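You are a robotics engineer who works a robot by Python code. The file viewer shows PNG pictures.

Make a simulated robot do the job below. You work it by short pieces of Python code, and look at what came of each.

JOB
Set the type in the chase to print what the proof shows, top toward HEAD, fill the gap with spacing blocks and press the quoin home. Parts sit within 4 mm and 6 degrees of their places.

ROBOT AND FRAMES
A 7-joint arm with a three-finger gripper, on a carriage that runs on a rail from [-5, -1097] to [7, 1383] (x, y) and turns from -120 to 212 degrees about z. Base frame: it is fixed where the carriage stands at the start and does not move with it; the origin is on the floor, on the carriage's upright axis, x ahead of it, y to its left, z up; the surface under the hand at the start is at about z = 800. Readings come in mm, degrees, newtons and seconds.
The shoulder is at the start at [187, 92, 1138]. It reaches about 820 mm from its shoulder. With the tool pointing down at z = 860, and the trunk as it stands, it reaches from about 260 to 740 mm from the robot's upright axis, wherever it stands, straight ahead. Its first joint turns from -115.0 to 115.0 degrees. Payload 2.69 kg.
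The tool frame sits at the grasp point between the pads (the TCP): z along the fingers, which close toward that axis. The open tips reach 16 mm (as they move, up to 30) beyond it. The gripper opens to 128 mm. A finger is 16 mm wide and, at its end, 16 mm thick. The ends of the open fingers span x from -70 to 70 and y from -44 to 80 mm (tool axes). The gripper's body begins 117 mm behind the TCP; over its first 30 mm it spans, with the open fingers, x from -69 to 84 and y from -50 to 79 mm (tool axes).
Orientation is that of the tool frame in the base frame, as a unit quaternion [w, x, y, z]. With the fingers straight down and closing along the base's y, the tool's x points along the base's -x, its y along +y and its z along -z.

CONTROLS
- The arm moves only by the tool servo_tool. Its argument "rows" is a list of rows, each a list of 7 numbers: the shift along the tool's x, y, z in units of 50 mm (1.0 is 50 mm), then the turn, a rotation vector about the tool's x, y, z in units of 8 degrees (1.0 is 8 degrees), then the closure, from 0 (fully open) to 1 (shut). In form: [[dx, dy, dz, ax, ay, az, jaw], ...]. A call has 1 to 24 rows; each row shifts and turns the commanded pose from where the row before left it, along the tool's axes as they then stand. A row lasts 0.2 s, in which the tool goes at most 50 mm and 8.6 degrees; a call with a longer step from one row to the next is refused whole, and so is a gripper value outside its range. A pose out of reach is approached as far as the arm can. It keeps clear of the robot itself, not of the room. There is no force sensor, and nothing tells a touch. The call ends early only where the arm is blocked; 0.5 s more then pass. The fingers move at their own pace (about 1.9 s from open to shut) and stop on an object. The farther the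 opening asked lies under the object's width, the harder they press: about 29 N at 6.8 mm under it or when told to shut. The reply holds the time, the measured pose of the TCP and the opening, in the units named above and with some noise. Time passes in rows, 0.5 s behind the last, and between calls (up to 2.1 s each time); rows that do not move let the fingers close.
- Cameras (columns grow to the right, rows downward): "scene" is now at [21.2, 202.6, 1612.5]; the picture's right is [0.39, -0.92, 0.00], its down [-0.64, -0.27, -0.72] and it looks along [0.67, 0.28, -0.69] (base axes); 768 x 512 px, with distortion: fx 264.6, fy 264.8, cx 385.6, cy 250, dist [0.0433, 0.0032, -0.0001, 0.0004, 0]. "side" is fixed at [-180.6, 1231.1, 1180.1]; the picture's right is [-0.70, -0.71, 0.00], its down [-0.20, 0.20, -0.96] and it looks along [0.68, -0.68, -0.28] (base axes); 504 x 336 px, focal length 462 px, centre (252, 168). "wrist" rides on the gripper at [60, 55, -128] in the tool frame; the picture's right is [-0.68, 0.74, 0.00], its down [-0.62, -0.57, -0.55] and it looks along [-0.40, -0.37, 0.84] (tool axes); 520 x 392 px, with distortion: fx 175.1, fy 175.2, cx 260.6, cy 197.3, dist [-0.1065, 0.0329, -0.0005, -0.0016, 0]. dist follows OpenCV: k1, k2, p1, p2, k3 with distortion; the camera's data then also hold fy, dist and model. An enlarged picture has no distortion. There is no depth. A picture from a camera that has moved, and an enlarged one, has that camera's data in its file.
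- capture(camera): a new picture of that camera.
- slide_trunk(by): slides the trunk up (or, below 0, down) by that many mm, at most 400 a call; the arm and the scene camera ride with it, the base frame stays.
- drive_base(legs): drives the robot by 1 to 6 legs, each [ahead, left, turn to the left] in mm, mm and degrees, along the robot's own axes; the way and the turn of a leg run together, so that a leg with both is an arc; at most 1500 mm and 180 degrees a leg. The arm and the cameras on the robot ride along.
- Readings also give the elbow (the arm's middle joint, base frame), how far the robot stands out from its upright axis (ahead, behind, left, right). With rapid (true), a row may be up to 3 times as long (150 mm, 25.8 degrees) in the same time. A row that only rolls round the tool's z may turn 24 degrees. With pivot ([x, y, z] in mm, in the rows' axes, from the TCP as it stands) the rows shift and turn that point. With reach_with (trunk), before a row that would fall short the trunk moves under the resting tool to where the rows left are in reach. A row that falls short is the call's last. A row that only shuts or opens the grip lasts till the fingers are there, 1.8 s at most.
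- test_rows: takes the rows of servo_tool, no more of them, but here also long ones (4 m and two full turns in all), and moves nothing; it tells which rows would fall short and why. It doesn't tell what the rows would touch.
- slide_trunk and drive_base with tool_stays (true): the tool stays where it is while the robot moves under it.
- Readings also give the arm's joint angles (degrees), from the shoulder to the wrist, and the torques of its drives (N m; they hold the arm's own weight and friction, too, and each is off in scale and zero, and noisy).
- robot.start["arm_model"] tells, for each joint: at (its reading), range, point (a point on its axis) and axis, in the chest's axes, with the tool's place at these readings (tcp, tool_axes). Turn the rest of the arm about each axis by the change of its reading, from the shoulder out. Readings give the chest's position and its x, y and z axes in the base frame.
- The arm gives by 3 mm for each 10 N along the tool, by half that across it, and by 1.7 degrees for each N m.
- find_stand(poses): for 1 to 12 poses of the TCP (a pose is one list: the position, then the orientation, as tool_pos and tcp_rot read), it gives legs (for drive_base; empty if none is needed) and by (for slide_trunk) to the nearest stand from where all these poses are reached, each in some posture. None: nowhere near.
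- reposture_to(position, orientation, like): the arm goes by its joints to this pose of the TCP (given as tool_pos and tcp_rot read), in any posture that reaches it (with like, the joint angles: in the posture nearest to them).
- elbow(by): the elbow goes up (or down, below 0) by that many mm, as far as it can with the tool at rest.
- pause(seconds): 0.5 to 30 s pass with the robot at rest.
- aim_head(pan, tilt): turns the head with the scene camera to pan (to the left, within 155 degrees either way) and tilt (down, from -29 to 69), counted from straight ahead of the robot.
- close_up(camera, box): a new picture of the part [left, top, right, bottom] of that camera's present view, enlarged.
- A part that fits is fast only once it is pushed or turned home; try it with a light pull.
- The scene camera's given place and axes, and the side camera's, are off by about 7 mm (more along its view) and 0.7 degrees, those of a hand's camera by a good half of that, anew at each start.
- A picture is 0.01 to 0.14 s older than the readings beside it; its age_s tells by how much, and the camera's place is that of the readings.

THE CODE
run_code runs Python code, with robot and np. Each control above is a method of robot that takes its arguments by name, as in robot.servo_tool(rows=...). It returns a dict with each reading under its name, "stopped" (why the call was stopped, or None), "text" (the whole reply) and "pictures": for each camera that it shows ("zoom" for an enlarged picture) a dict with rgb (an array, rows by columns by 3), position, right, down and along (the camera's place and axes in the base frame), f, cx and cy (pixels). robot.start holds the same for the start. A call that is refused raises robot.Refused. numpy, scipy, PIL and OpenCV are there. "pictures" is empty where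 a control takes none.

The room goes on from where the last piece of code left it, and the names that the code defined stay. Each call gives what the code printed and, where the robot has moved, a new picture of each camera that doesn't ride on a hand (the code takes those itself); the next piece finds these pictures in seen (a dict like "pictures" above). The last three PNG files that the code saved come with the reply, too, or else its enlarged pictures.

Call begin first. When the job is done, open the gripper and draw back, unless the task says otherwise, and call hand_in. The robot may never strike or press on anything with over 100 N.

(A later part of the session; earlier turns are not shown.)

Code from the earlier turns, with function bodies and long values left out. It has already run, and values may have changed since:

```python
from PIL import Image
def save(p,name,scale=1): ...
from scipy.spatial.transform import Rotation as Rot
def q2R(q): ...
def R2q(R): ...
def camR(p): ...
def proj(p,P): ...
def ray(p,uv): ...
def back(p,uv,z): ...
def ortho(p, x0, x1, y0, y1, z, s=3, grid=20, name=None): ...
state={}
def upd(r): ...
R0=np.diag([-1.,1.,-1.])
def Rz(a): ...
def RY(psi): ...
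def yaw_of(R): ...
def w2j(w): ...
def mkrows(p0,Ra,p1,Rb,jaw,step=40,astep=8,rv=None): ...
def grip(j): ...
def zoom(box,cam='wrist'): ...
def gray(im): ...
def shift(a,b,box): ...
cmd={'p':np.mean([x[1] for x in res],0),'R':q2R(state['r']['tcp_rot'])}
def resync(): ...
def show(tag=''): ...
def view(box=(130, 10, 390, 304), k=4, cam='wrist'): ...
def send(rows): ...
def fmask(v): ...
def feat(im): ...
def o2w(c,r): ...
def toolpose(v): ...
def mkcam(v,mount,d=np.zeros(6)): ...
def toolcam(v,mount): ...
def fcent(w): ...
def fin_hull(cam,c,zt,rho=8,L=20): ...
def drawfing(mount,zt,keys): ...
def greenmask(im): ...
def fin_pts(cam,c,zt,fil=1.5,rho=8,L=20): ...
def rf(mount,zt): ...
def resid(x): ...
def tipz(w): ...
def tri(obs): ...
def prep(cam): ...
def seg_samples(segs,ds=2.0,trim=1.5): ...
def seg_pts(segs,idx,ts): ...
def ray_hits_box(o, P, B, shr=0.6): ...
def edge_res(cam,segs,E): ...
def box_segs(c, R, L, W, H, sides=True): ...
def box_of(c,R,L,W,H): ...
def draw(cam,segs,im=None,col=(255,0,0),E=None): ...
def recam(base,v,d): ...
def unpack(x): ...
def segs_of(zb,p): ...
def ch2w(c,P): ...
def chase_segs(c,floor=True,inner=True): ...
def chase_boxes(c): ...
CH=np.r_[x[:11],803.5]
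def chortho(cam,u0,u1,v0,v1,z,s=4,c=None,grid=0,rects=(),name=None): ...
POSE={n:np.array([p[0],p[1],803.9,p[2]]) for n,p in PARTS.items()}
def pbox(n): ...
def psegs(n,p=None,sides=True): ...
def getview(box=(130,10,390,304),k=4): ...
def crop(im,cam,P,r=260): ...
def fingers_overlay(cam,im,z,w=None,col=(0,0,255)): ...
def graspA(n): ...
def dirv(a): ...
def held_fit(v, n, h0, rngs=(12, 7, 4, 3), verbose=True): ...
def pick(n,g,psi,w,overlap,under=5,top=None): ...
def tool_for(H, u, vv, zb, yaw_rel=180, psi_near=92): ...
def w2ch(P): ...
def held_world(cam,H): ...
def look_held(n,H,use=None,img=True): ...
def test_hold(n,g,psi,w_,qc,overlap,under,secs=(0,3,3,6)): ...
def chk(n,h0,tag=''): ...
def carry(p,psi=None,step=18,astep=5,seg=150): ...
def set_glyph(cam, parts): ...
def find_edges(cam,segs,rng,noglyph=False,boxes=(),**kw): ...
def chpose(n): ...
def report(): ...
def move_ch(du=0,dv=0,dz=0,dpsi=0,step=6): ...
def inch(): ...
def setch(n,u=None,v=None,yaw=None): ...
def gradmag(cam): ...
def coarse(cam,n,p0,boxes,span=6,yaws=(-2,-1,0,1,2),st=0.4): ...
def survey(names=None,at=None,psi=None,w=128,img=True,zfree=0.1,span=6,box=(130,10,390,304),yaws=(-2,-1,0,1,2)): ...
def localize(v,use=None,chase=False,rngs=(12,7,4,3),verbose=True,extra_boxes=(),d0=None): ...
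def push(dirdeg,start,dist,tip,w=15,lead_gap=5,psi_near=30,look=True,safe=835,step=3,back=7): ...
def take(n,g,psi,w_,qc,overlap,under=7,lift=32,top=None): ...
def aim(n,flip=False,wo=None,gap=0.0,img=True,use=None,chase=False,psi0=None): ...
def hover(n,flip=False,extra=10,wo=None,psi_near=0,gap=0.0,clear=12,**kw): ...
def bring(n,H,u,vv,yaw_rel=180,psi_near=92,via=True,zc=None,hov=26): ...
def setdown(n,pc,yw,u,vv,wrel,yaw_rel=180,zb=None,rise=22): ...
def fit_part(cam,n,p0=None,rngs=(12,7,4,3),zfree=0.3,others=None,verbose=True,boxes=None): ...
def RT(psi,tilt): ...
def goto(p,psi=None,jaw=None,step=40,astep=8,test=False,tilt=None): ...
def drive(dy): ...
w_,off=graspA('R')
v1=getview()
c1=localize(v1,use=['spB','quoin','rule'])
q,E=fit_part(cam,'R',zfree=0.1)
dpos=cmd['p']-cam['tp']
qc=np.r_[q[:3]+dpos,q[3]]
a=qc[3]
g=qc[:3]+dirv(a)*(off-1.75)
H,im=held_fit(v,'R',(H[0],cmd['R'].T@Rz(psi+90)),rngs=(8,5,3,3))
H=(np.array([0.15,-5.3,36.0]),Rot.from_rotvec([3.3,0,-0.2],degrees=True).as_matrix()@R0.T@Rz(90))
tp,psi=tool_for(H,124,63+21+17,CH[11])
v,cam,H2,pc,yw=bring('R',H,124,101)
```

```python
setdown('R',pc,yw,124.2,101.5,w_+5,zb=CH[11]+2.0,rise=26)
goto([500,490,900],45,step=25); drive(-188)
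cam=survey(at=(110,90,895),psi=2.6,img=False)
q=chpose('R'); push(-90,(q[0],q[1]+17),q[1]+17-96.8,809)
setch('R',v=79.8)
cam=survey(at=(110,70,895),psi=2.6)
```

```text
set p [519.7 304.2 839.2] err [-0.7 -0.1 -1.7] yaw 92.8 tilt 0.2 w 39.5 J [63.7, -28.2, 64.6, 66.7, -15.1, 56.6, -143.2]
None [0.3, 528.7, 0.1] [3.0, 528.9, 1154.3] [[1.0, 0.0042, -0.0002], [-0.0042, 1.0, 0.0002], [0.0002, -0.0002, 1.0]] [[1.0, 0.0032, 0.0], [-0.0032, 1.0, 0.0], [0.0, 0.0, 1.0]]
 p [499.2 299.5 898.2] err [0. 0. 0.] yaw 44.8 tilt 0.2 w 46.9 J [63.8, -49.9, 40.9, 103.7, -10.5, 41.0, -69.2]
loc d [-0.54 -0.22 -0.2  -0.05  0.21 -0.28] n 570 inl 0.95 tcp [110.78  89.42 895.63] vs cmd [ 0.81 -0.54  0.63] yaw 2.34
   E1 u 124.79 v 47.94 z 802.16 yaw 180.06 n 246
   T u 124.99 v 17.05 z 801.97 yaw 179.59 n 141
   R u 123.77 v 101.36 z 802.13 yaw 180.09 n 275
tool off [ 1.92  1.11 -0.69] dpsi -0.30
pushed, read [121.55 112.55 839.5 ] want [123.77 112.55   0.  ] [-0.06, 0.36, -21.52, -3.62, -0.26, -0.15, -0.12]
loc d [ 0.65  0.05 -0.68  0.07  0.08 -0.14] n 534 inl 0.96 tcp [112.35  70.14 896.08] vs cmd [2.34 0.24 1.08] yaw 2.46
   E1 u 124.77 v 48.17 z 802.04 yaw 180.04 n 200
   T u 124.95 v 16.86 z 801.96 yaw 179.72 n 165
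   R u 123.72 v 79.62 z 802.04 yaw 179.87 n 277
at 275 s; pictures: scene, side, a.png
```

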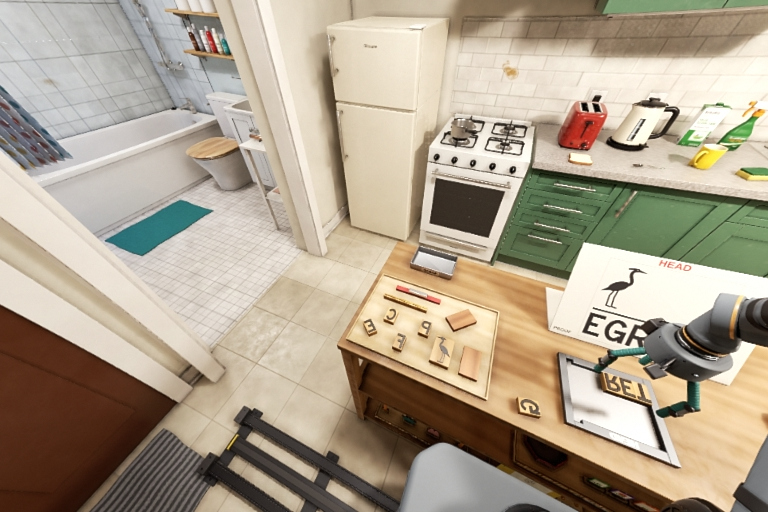

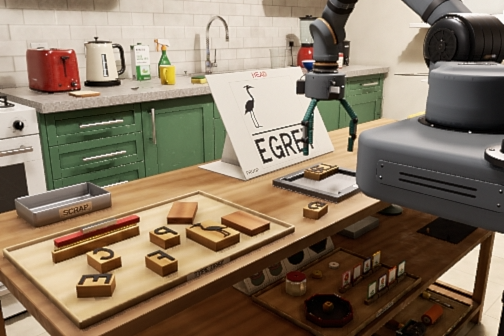

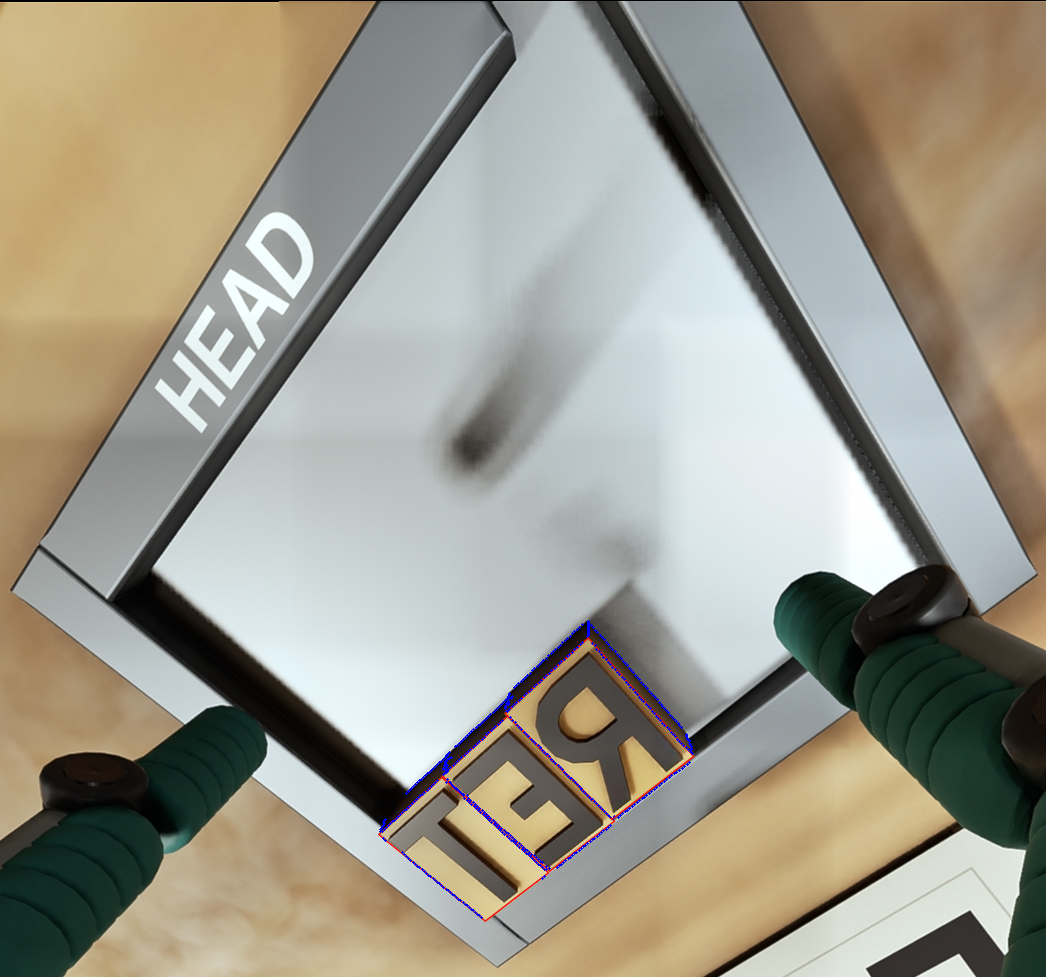

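```python
POSE['G'][2]=800.0
g,psi,w_,qc=hover('G',psi_near=0,use=['G'],chase=True,clear=16)
```

```text
loc d [ 0.85  1.28 -0.28  0.17  0.17 -0.42] n 446 inl 0.95 tcp [-17.92 290.07 865.16] vs cmd [ 1.34  0.63 -0.12] yaw 11.57
G fit [374.41 484.03 800.   101.63] n 213 inl 0.96
corr [-1.43 -0.66] dpsi 0.06 dz 0.12
at 278 s; pictures: scene, side, a.png
```

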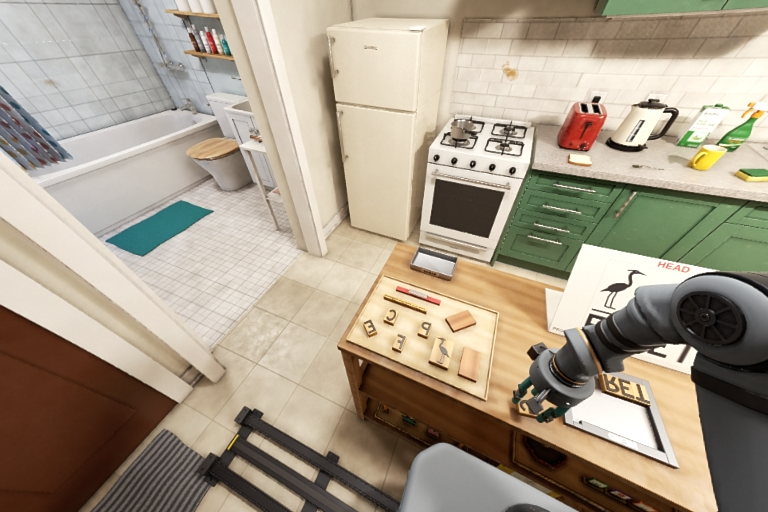

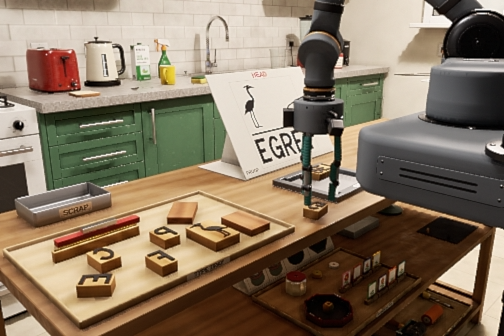

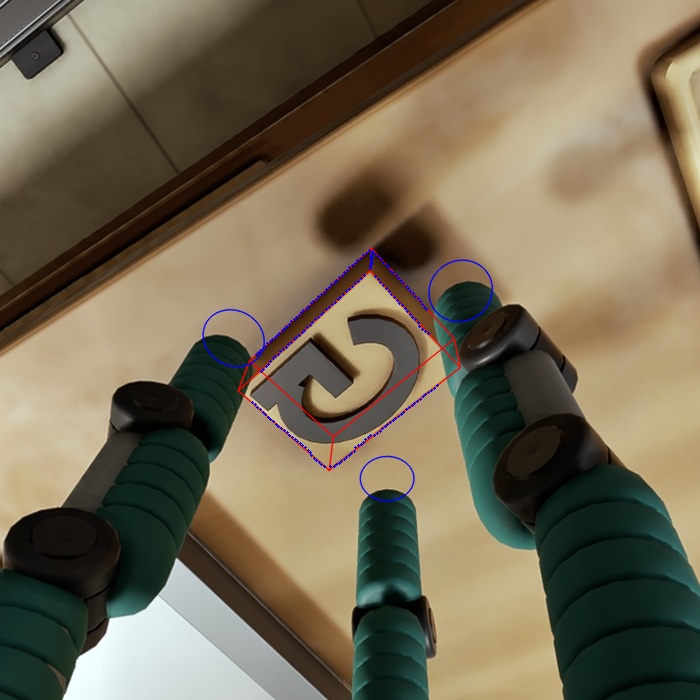

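```python
H=take('G',g,psi,w_,qc,13,lift=15)
carry([450,480,878])
v,cam,H2,pc,yw=bring('G',H,124.5,135.8,via=False)
```

```text
gripped p [374.  486.  835.8] err [ 1.6 -0.3 -0.6] yaw 11.9 tilt 0.3 w 42.2 J [68.5, -90.6, 41.5, 133.3, -4.2, 5.9, 11.5]
held G dx [ 0.56  0.3  -0.05 -0.11  0.55  0.23] c [ 0.56 -2.68 36.23] n 187 inl 1.00
w 42.2
 p [524.1 341.3 865.3] err [2.3 0.9 1.1] yaw 92.9 tilt 0.1 w 41.7 J [61.1, -53.4, 46.9, 100.9, -9.8, 37.2, -109.8]
held G dx [-0.36 -0.42  0.57  0.32 -1.49 -0.17] c [ 0.2  -3.09 36.8 ] n 172 inl 0.96
loc d [ 0.19 -0.89 -0.83 -0.13  0.18 -0.18] n 639 inl 0.92 tcp [123.79 136.83 864.86] vs cmd [1.95 0.58 0.64] yaw 92.74
part in chase [126.83 136.49 828.06] yaw 180.07 tilt 0.73
at 290 s; pictures: scene, side, b.png, a.png
```

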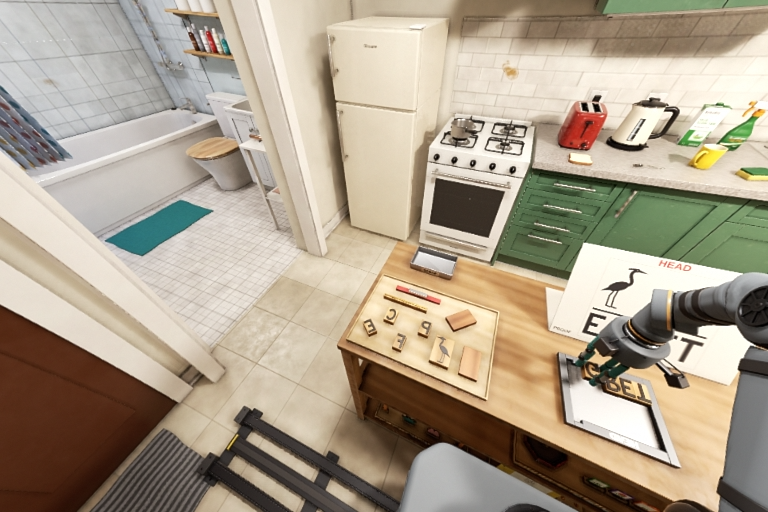

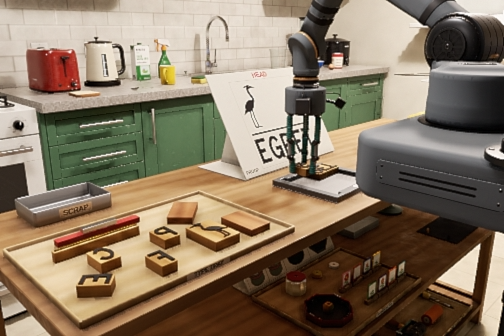

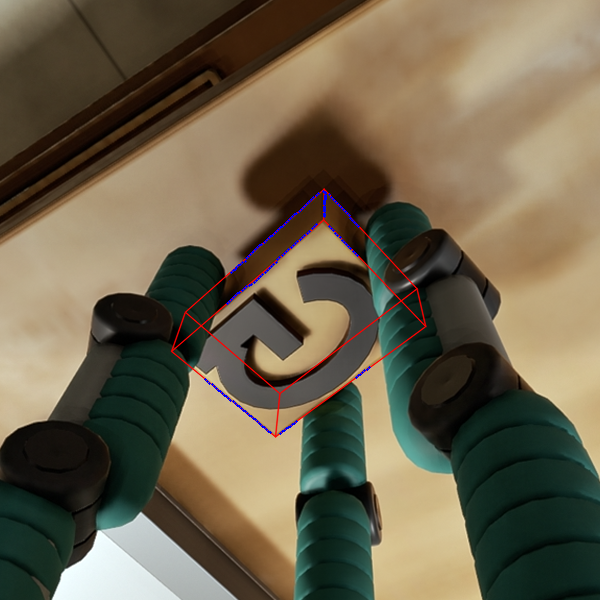

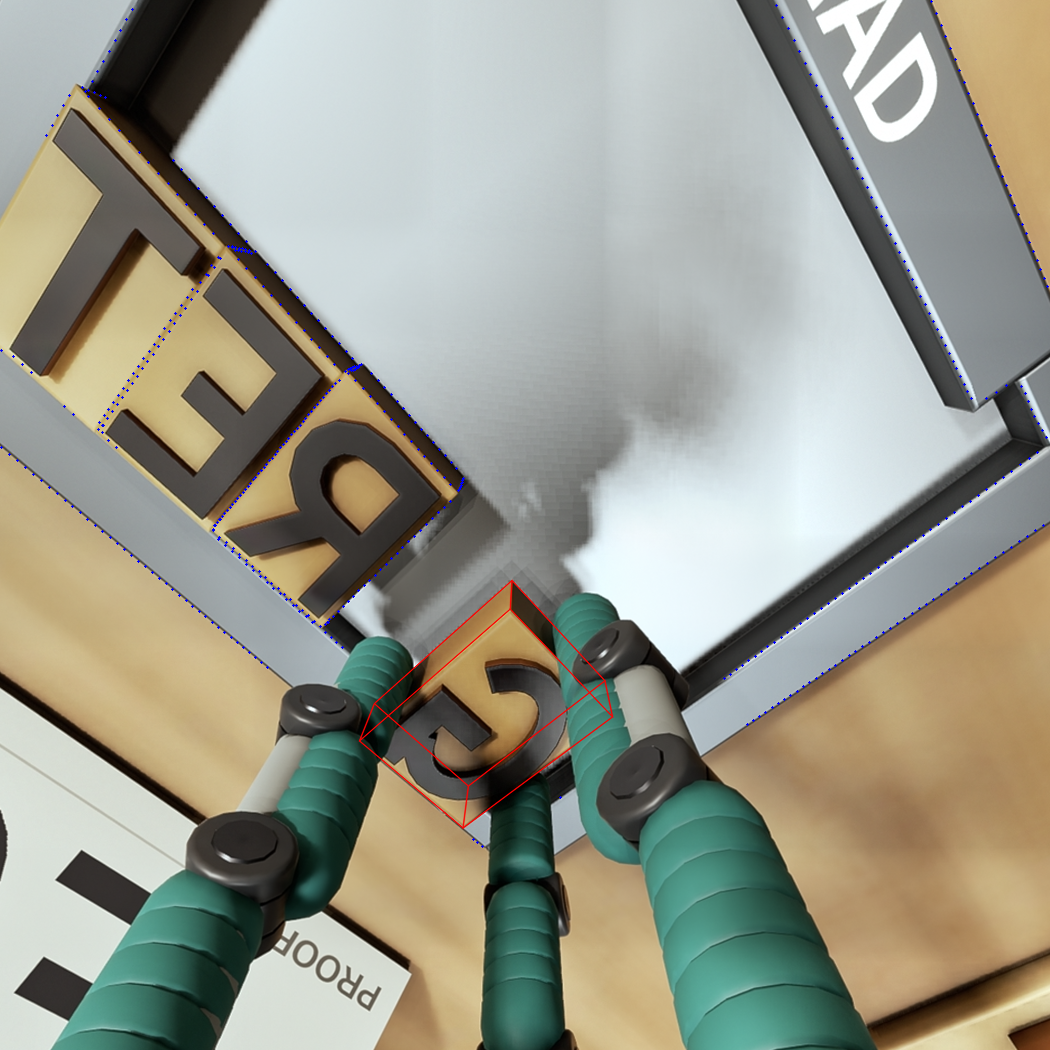

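```python
setdown('G',pc,yw,124.3,135.8,w_+5,rise=26)
cam=survey(at=(110,120,895),psi=2.6,img=False)
q=chpose('G'); push(-90,(q[0],q[1]+18),q[1]+18-132.8,816)
setch('G',v=114.8)
cam=survey(at=(110,80,895),psi=2.6)
```

```text
set p [521.9 339.6 839.4] err [2.6 0.  0.5] yaw 92.9 tilt 0.1 w 41.7 J [61.6, -53.8, 50.7, 101.2, -8.5, 32.5, -108.6]
loc d [-0.14 -0.2  -0.23 -0.01  0.17 -0.22] n 607 inl 0.95 tcp [111.58 119.86 895.06] vs cmd [ 1.58 -0.07  0.06] yaw 2.29
   E1 u 124.70 v 48.11 z 802.13 yaw 180.45 n 194
   T u 124.92 v 17.09 z 801.97 yaw 180.54 n 174
   G u 123.31 v 135.96 z 802.12 yaw 180.16 n 275
   R u 123.64 v 79.92 z 802.06 yaw 180.02 n 273
tool off [ 1.87  0.36 -1.54] dpsi -0.14
pushed, read [124.44 149.76 845.4 ] want [123.31 148.55   0.  ] [0.5, 0.32, -21.72, -3.19, 0.0, 0.08, -0.06]
loc d [ 0.48  0.09  0.28  0.17  0.14 -0.17] n 539 inl 0.95 tcp [111.52  78.83 893.87] vs cmd [ 1.57 -1.1  -1.13] yaw 2.50
   E1 u 124.79 v 48.14 z 802.00 yaw 180.08 n 176
   T u 124.98 v 16.84 z 801.98 yaw 179.72 n 174
   G u 123.25 v 114.73 z 802.08 yaw 179.79 n 253
   R u 123.69 v 79.88 z 802.16 yaw 180.05 n 215
at 310 s; pictures: scene, side, a.png
```

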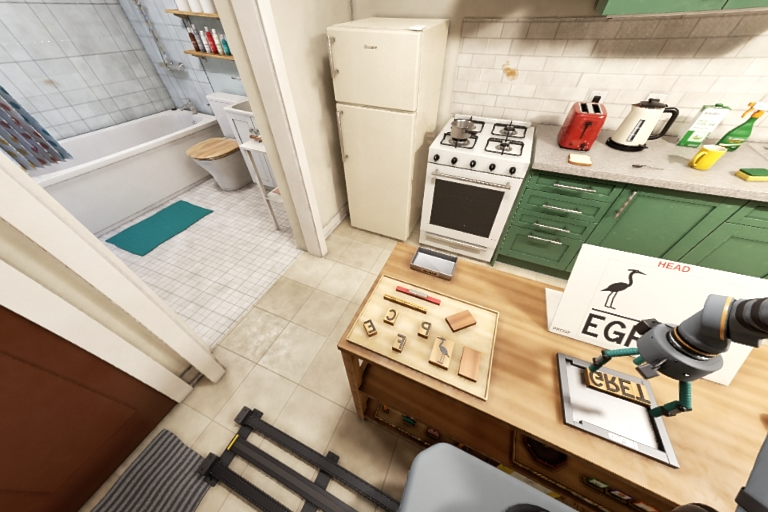

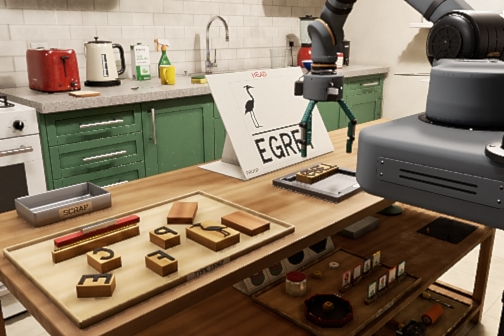

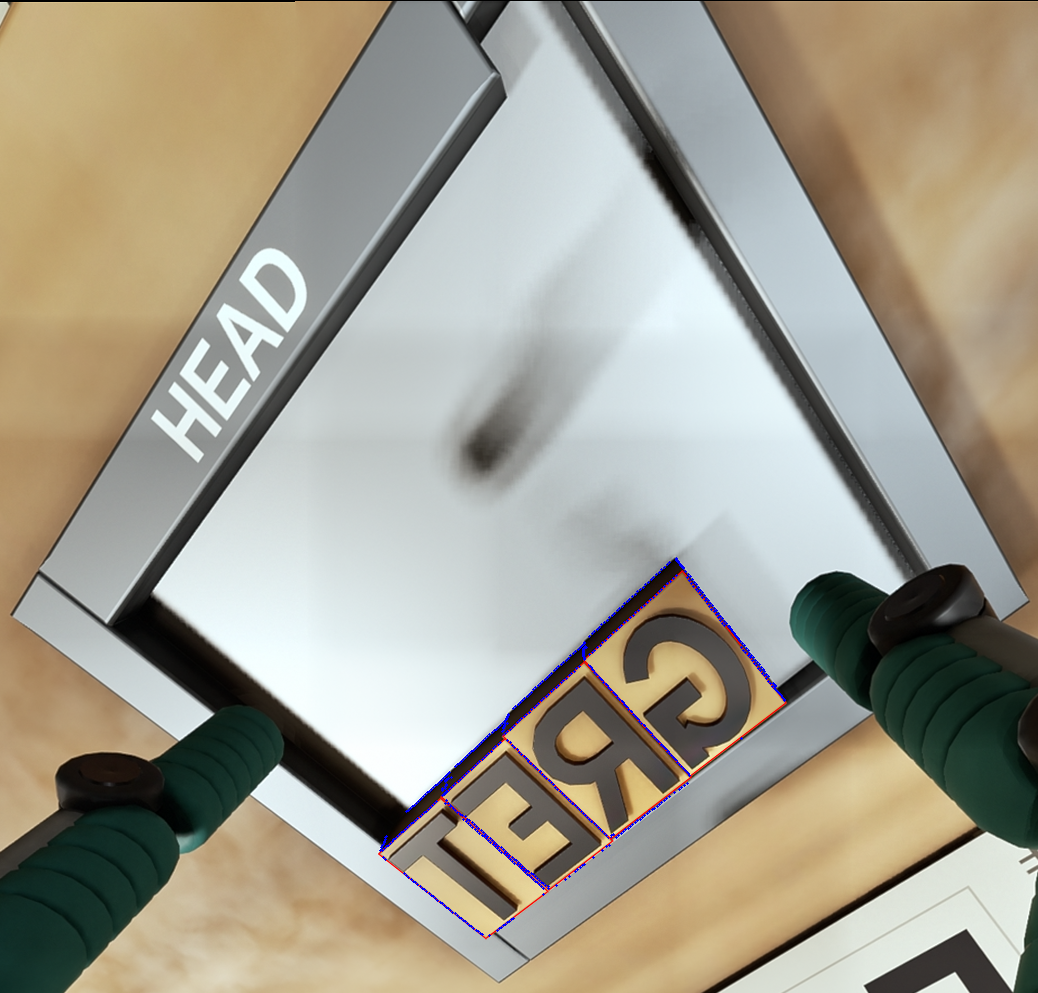

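```python
goto([490,600,900],-40,step=30)
g,psi,w_,qc=hover('E2',psi_near=-40)
```

```text
loc d [ 0.33 -1.18 -0.53  0.07 -0.15  0.08] n 815 inl 0.93 tcp [ 47.55 766.84 862.99] vs cmd [ 1.   -1.51 -2.05] yaw -40.87
E2 fit [413.74 963.7  803.91  49.06] n 179 inl 0.97
corr [-0.95  1.69] dpsi -0.06 dz 2.05
at 317 s; pictures: scene, side, a.png
```

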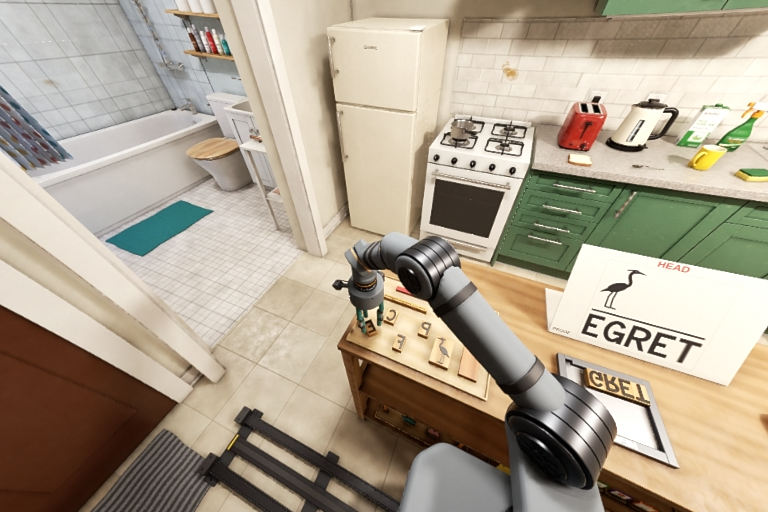

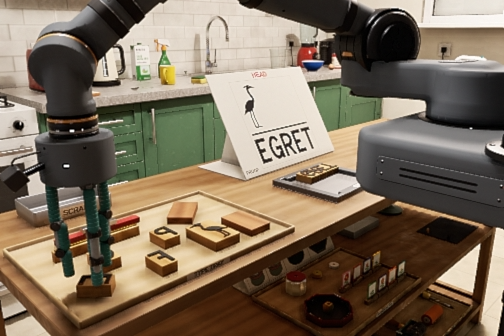

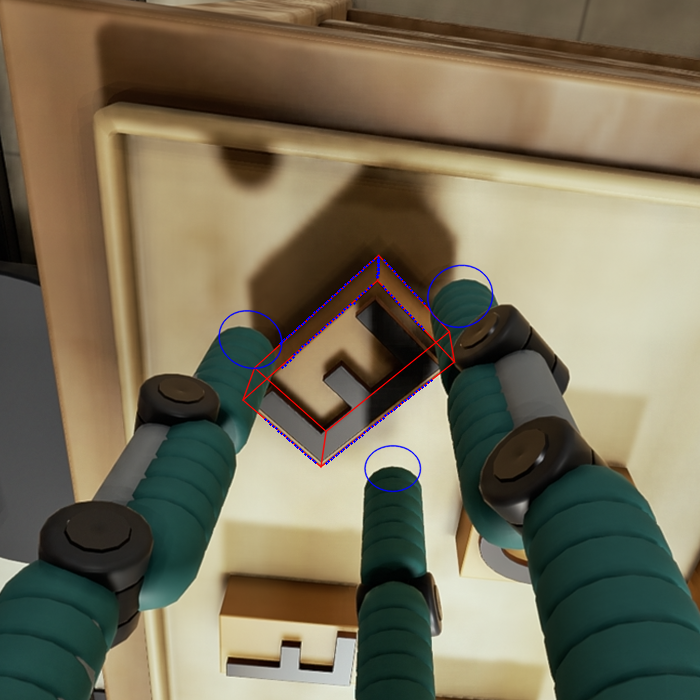

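```python
H=take('E2',g,psi,w_,qc,13,lift=38)
v,cam,H2,pc,yw=bring('E2',H,62,146)
```

```text
gripped p [418.1 968.7 841.3] err [ 1.1 -1.4 -0.8] yaw -41.5 tilt 0.3 w 35.3 J [-8.3, -55.9, 63.0, 71.1, -14.4, 53.9, 91.6]
held E2 dx [ 0.33  0.01 -0.21 -0.23  1.4   0.45] c [ 0.33 -6.43 35.93] n 149 inl 0.94
w 35.3
 p [456.3 347.4 864. ] err [1.2 0.1 0.1] yaw 92.9 tilt 0.3 w 35.3 J [67.4, -61.1, 42.1, 116.9, -6.6, 24.2, -104.7]
held E2 dx [-0.02 -0.12  0.01  0.3  -1.46 -0.02] c [ 0.31 -6.55 35.94] n 131 inl 0.99
loc d [-0.18  1.13  0.74 -0.11  0.17 -0.03] n 717 inl 0.78 tcp [ 56.2  147.81 864.81] vs cmd [0.57 1.56 0.88] yaw 92.87
part in chase [ 62.76 147.33 828.87] yaw 179.84 tilt 0.26
at 338 s; pictures: scene, side, b.png, a.png
```

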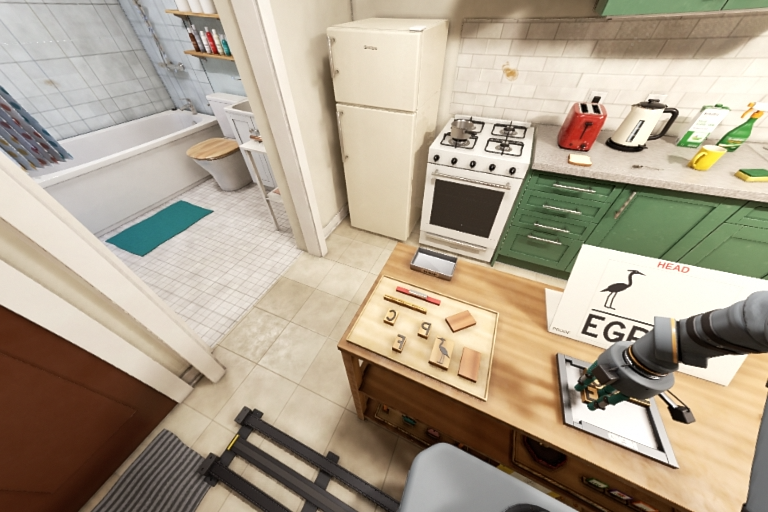

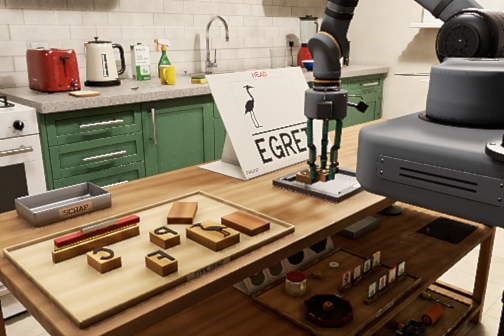

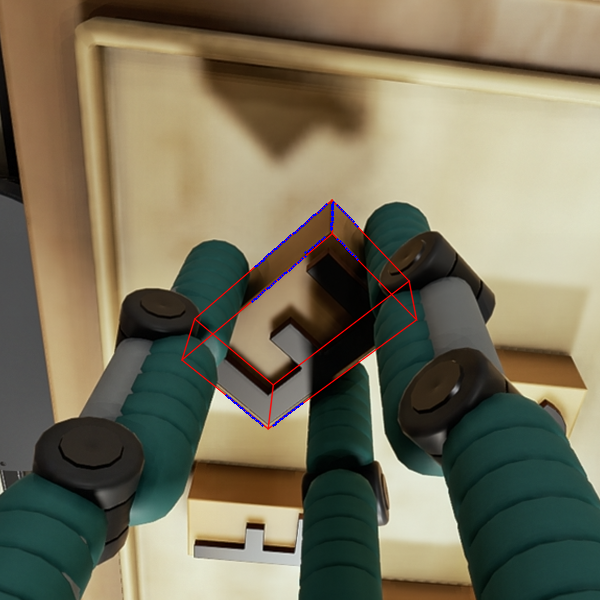

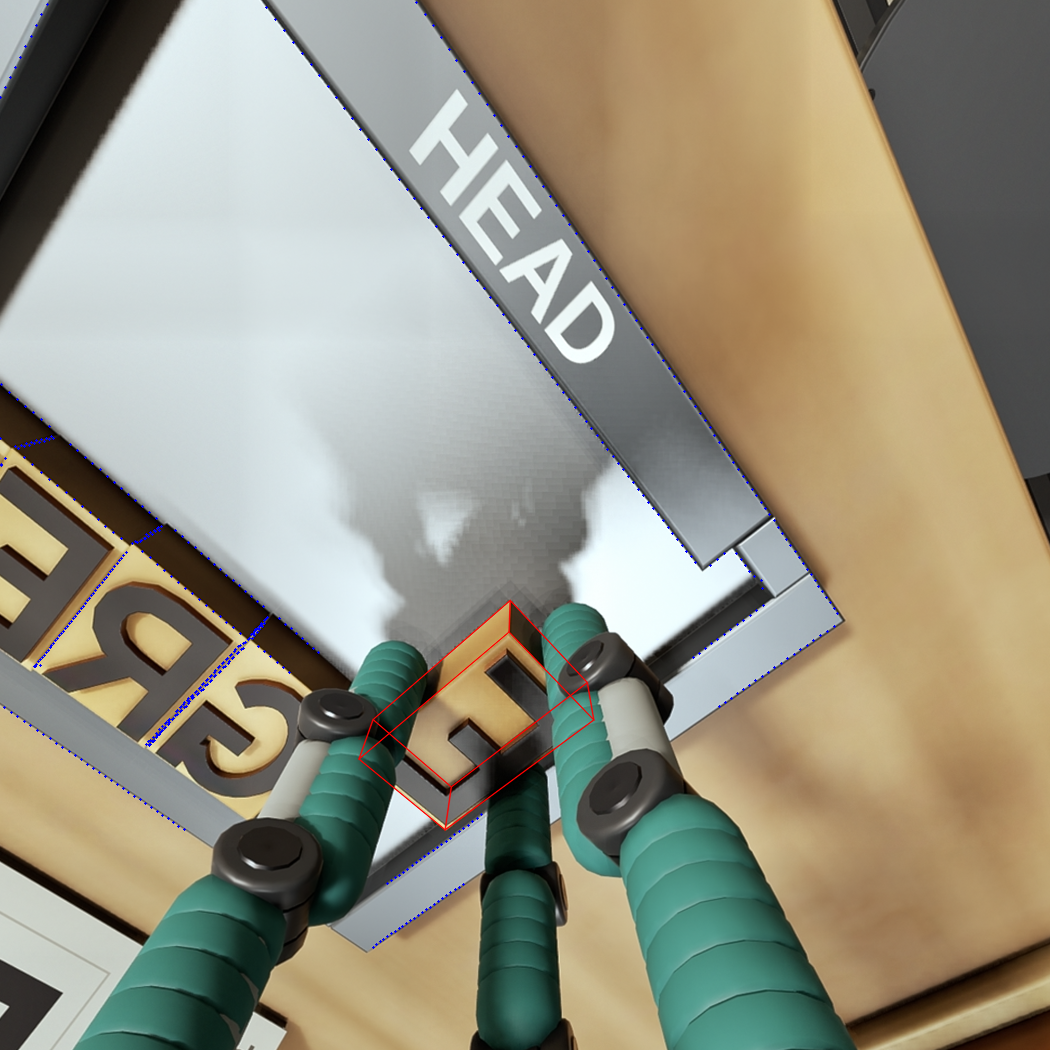

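```python
def push(dirdeg,start,dist,tip,w=15,lead_gap=5,psi_near=30,look=True,safe=835,step=3,back=7):
    d=dirv(dirdeg); lead=(w/2+8)/2+8; psi=CH[2]+dirdeg+180-90; psi=psi_near+((psi-psi_near+60)%120-60)
    s=np.array([start[0],start[1],0.])-d*(lead+lead_gap)
    zs=safe+tipz(w)
    if cmd['p'][2]<zs: goto([cmd['p'][0],cmd['p'][1],zs],step=15)
    goto(ch2w(CH,s+[0,0,cmd['p'][2]]),psi,jaw=w2j(w),step=30); goto(ch2w(CH,s+[0,0,zs-3]),psi,step=20)
    off=np.zeros(3); dpsi=0
    if look:
        v=getview(); cam=localize(v,use=inch(),chase=True,verbose=False); off=cam['tp']-cmd['p']; dpsi=(yaw_of(cam['tR'])-cmd['psi']+180)%360-180
        print('tool off',off,'dpsi %.2f'%dpsi,'psi %.1f'%psi); assert np.abs(off).max()<5
    P=lambda q,z: ch2w(CH,q+[0,0,z+tipz(w)])-off
    goto(P(s,safe-5),psi-dpsi,step=10); goto(P(s,tip),step=6)
    goto(P(s+d*(lead_gap+dist-3),tip),step=step); goto(P(s+d*(lead_gap+dist),tip),step=1); print('pushed, read',w2ch(state['p']),'want',s+d*(lead_gap+dist),state['r']['joint torques'])
    goto(P(s+d*(lead_gap+dist-3),tip),step=1); goto(P(s+d*(lead_gap+dist-back),tip),step=3); goto(P(s+d*(lead_gap+dist-back),safe+5),step=10)
setdown('E2',pc,yw,67,146.3,w_+5,rise=26)
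push(90,(67,131.3),7,809,psi_near=60)
setch('E2',v=153.3)
cam=survey(at=(80,130,895),psi=32.6,names=['E2','G'])
```

```text
set p [461.4 346.2 839. ] err [ 2.  -0.3  1.2] yaw 93.1 tilt 0.3 w 35.3 J [67.3, -60.8, 46.9, 115.5, -5.7, 20.2, -103.8]
tool off [1.44 1.61 0.94] dpsi 0.02 psi 62.6
pushed, read [ 67.68 121.01 838.3 ] want [ 67.   122.55   0.  ] [-0.12, -0.33, -19.91, -2.21, 0.09, 0.03, 0.0]
loc d [-0.61  0.26 -0.35  0.1   0.08 -0.16] n 586 inl 0.98 tcp [ 81.16 131.16 896.38] vs cmd [1.11 1.21 1.38] yaw 32.37
   E2 u 66.68 v 152.47 z 802.15 yaw 180.13 n 190
   G u 122.37 v 114.86 z 802.06 yaw 179.77 n 253
at 355 s; pictures: scene, side, a.png
```

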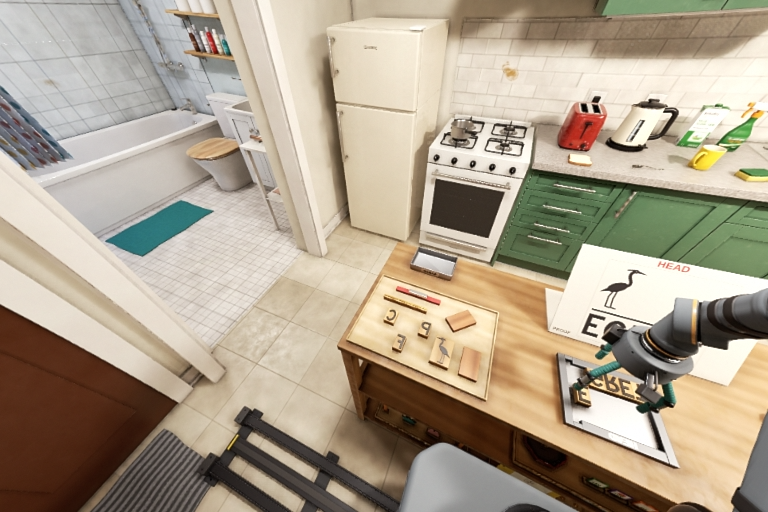

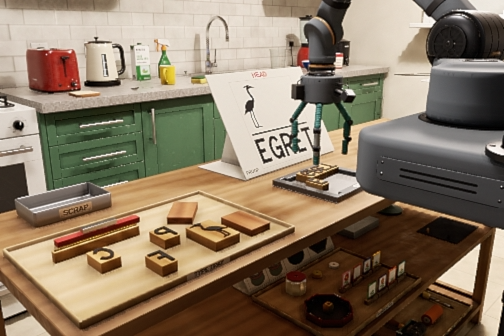

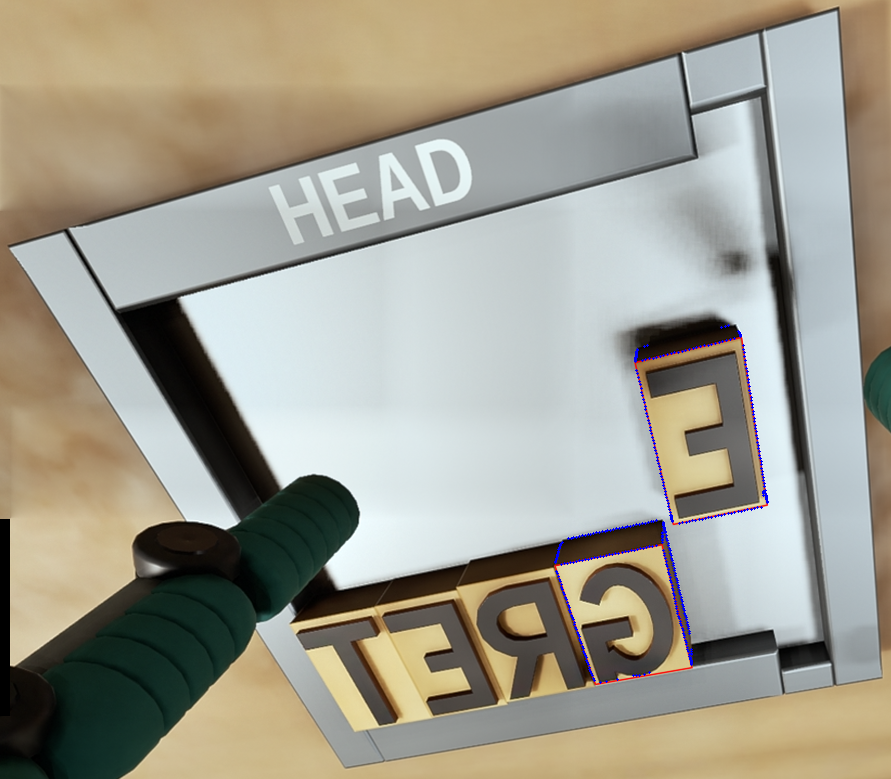

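```python
push(0,(41.7,152.5),58.0,816,w=9,lead_gap=4,psi_near=92)
setch('E2',u=124.7)
cam=survey(at=(110,120,895),psi=32.6,names=['E2','G'],img=False,yaws=(-4,-2,0,2,4))
q=chpose('E2'); assert abs(q[0]-124.7)<2.2 and abs(q[3]-180)<5
push(-90,(q[0],q[1]+15),q[1]+15-162.8,816,psi_near=2)
setch('E2',v=147.8,yaw=180)
cam=survey(at=(110,90,900),psi=32.6)
```

```text
tool off [0.08 1.35 0.68] dpsi -0.21 psi 92.6
pushed, read [ 85.63 152.62 844.8 ] want [ 85.45 152.5    0.  ] [-0.53, 0.11, -19.6, -2.88, 0.0, -0.04, 0.02]
loc d [ 0.74 -0.15  0.15  0.03  0.27 -0.23] n 617 inl 0.95 tcp [110.19 121.45 896.45] vs cmd [0.13 1.46 1.45] yaw 32.08
   E2 u 124.11 v 152.76 z 802.06 yaw 179.72 n 209
   G u 123.01 v 115.02 z 802.05 yaw 179.95 n 255
tool off [1.   0.97 1.13] dpsi -0.09 psi 2.6
pushed, read [123.65 178.52 846.1 ] want [124.11 178.55   0.  ] [0.17, 0.07, -20.9, -2.94, -0.14, 0.07, 0.02]
loc d [-0.05 -0.6   0.24  0.   -0.08 -0.13] n 594 inl 0.95 tcp [109.17  89.94 902.68] vs cmd [-0.82 -0.1   2.68] yaw 32.45
   E1 u 124.06 v 48.05 z 801.92 yaw 180.22 n 202
   T u 124.32 v 16.78 z 802.00 yaw 179.24 n 148
   E2 u 123.52 v 148.39 z 802.04 yaw 180.09 n 164
   G u 122.54 v 114.73 z 802.05 yaw 179.83 n 234
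   R u 122.97 v 79.91 z 802.08 yaw 179.44 n 215
at 381 s; pictures: scene, side, a.png
```

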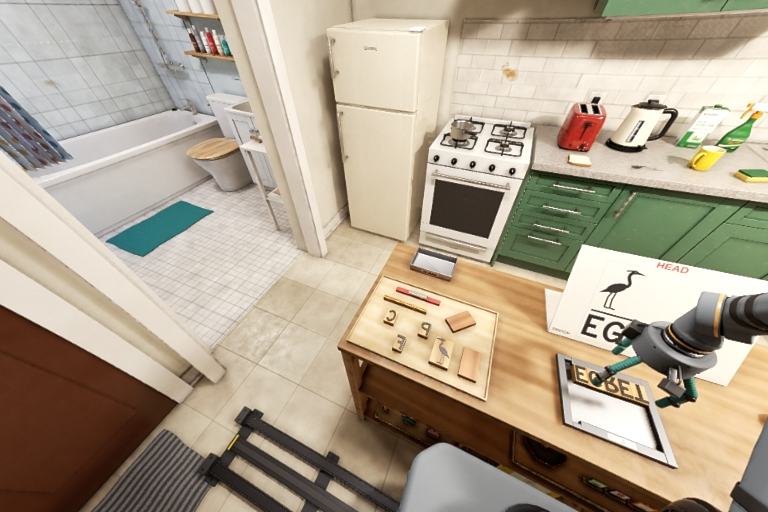

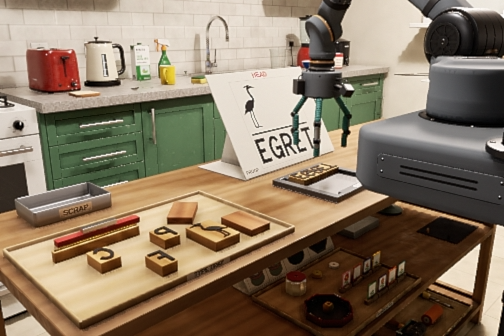

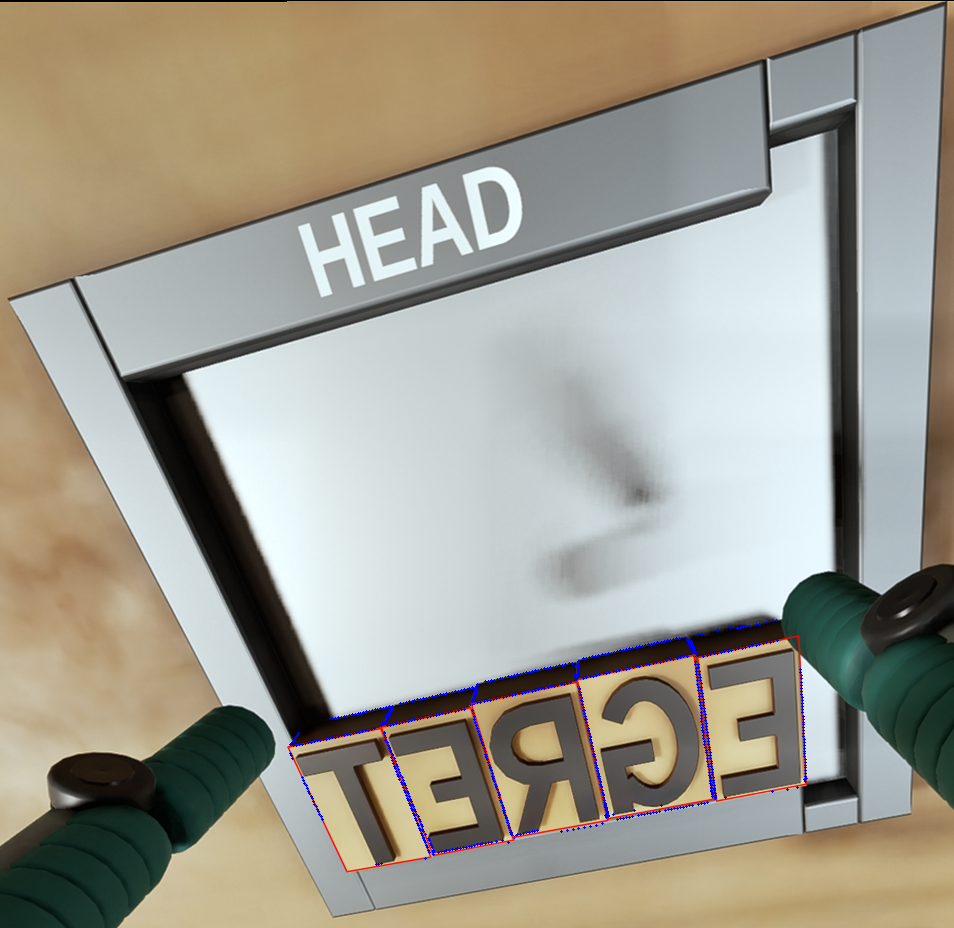

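```python
for n,u in [('T',124.6),('E1',124.4),('R',123.3),('G',122.9),('E2',123.8)]: setch(n,u=u,yaw=180)
goto([500,600,900],-60,step=30)
g,psi,w_,qc=hover('rule',flip=-90,wo=(21.0,-4.6),extra=16,psi_near=-90)
```

```text
loc d [-0.59  0.01 -2.03 -0.19 -0.14 -0.03] n 813 inl 0.91 tcp [170.63 686.45 862.96] vs cmd [ 1.67  1.63 -1.34] yaw -90.39
rule fit [548.26 890.55 803.91  89.62] n 300 inl 1.00
corr [-1.89 -1.58] dpsi 0.00 dz 1.34
at 387 s; pictures: scene, side, a.png
```

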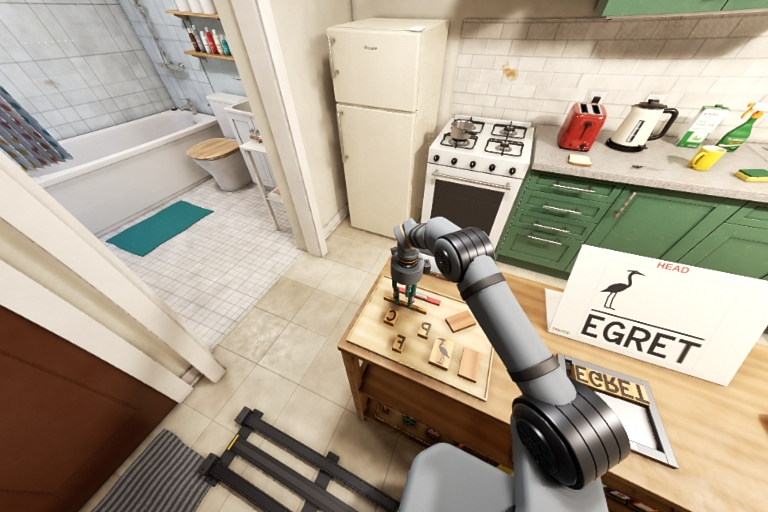

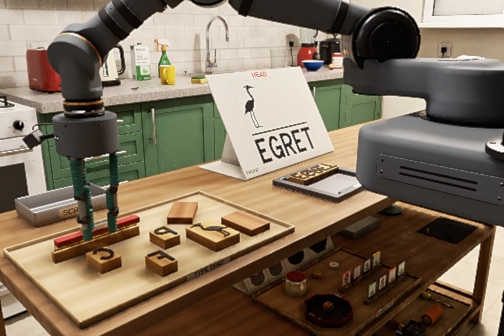

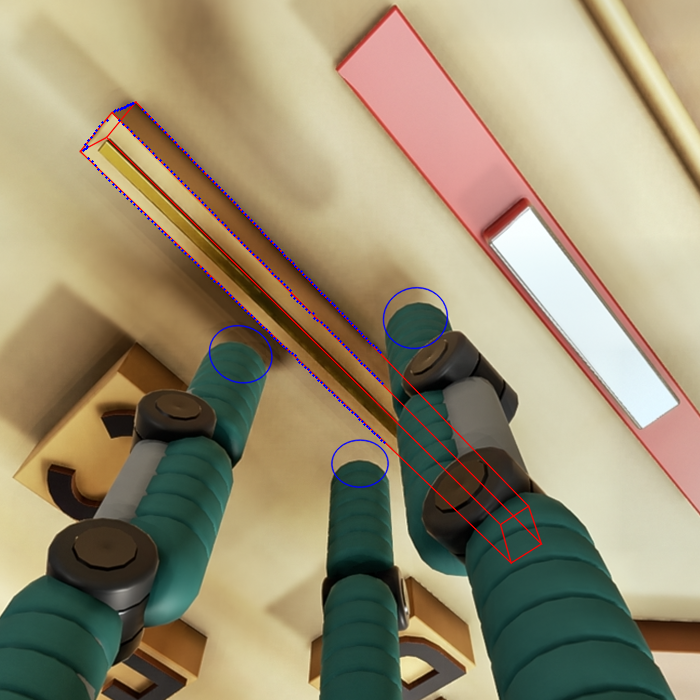

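```python
H=take('rule',g,psi,w_,qc,13,lift=38)
v,cam,H2,pc,yw=bring('rule',H,70,84.5,yaw_rel=270)
```

```text
gripped p [542.5 890.2 840.4] err [ 0.5  1.3 -0.2] yaw -90.3 tilt 0.2 w 21.1 J [-4.5, -42.5, 65.7, 65.3, -15.4, 57.0, 122.5]
held rule dx [-0.24  1.04 -2.28  0.65 -1.07 -0.22] c [-0.24  5.64 33.12] n 334 inl 0.99
w 21.1
 p [478.8 288.6 861.4] err [0.8 2.4 0.3] yaw 92.4 tilt 0.1 w 20.5 J [63.1, -46.6, 44.8, 109.8, -7.7, 29.3, -115.8]
held rule dx [ 0.07 -0.1  -0.03  0.48  1.45  0.3 ] c [-0.17  5.53 33.09] n 332 inl 0.99
loc d [ 0.01 -0.97 -0.49 -0.13  0.32 -0.07] n 752 inl 0.90 tcp [ 76.74  86.62 860.82] vs cmd [ 1.    2.43 -0.3 ] yaw 92.26
part in chase [ 71.05  86.69 827.76] yaw 269.59 tilt 1.04
at 412 s; pictures: scene, side, b.png, a.png
```

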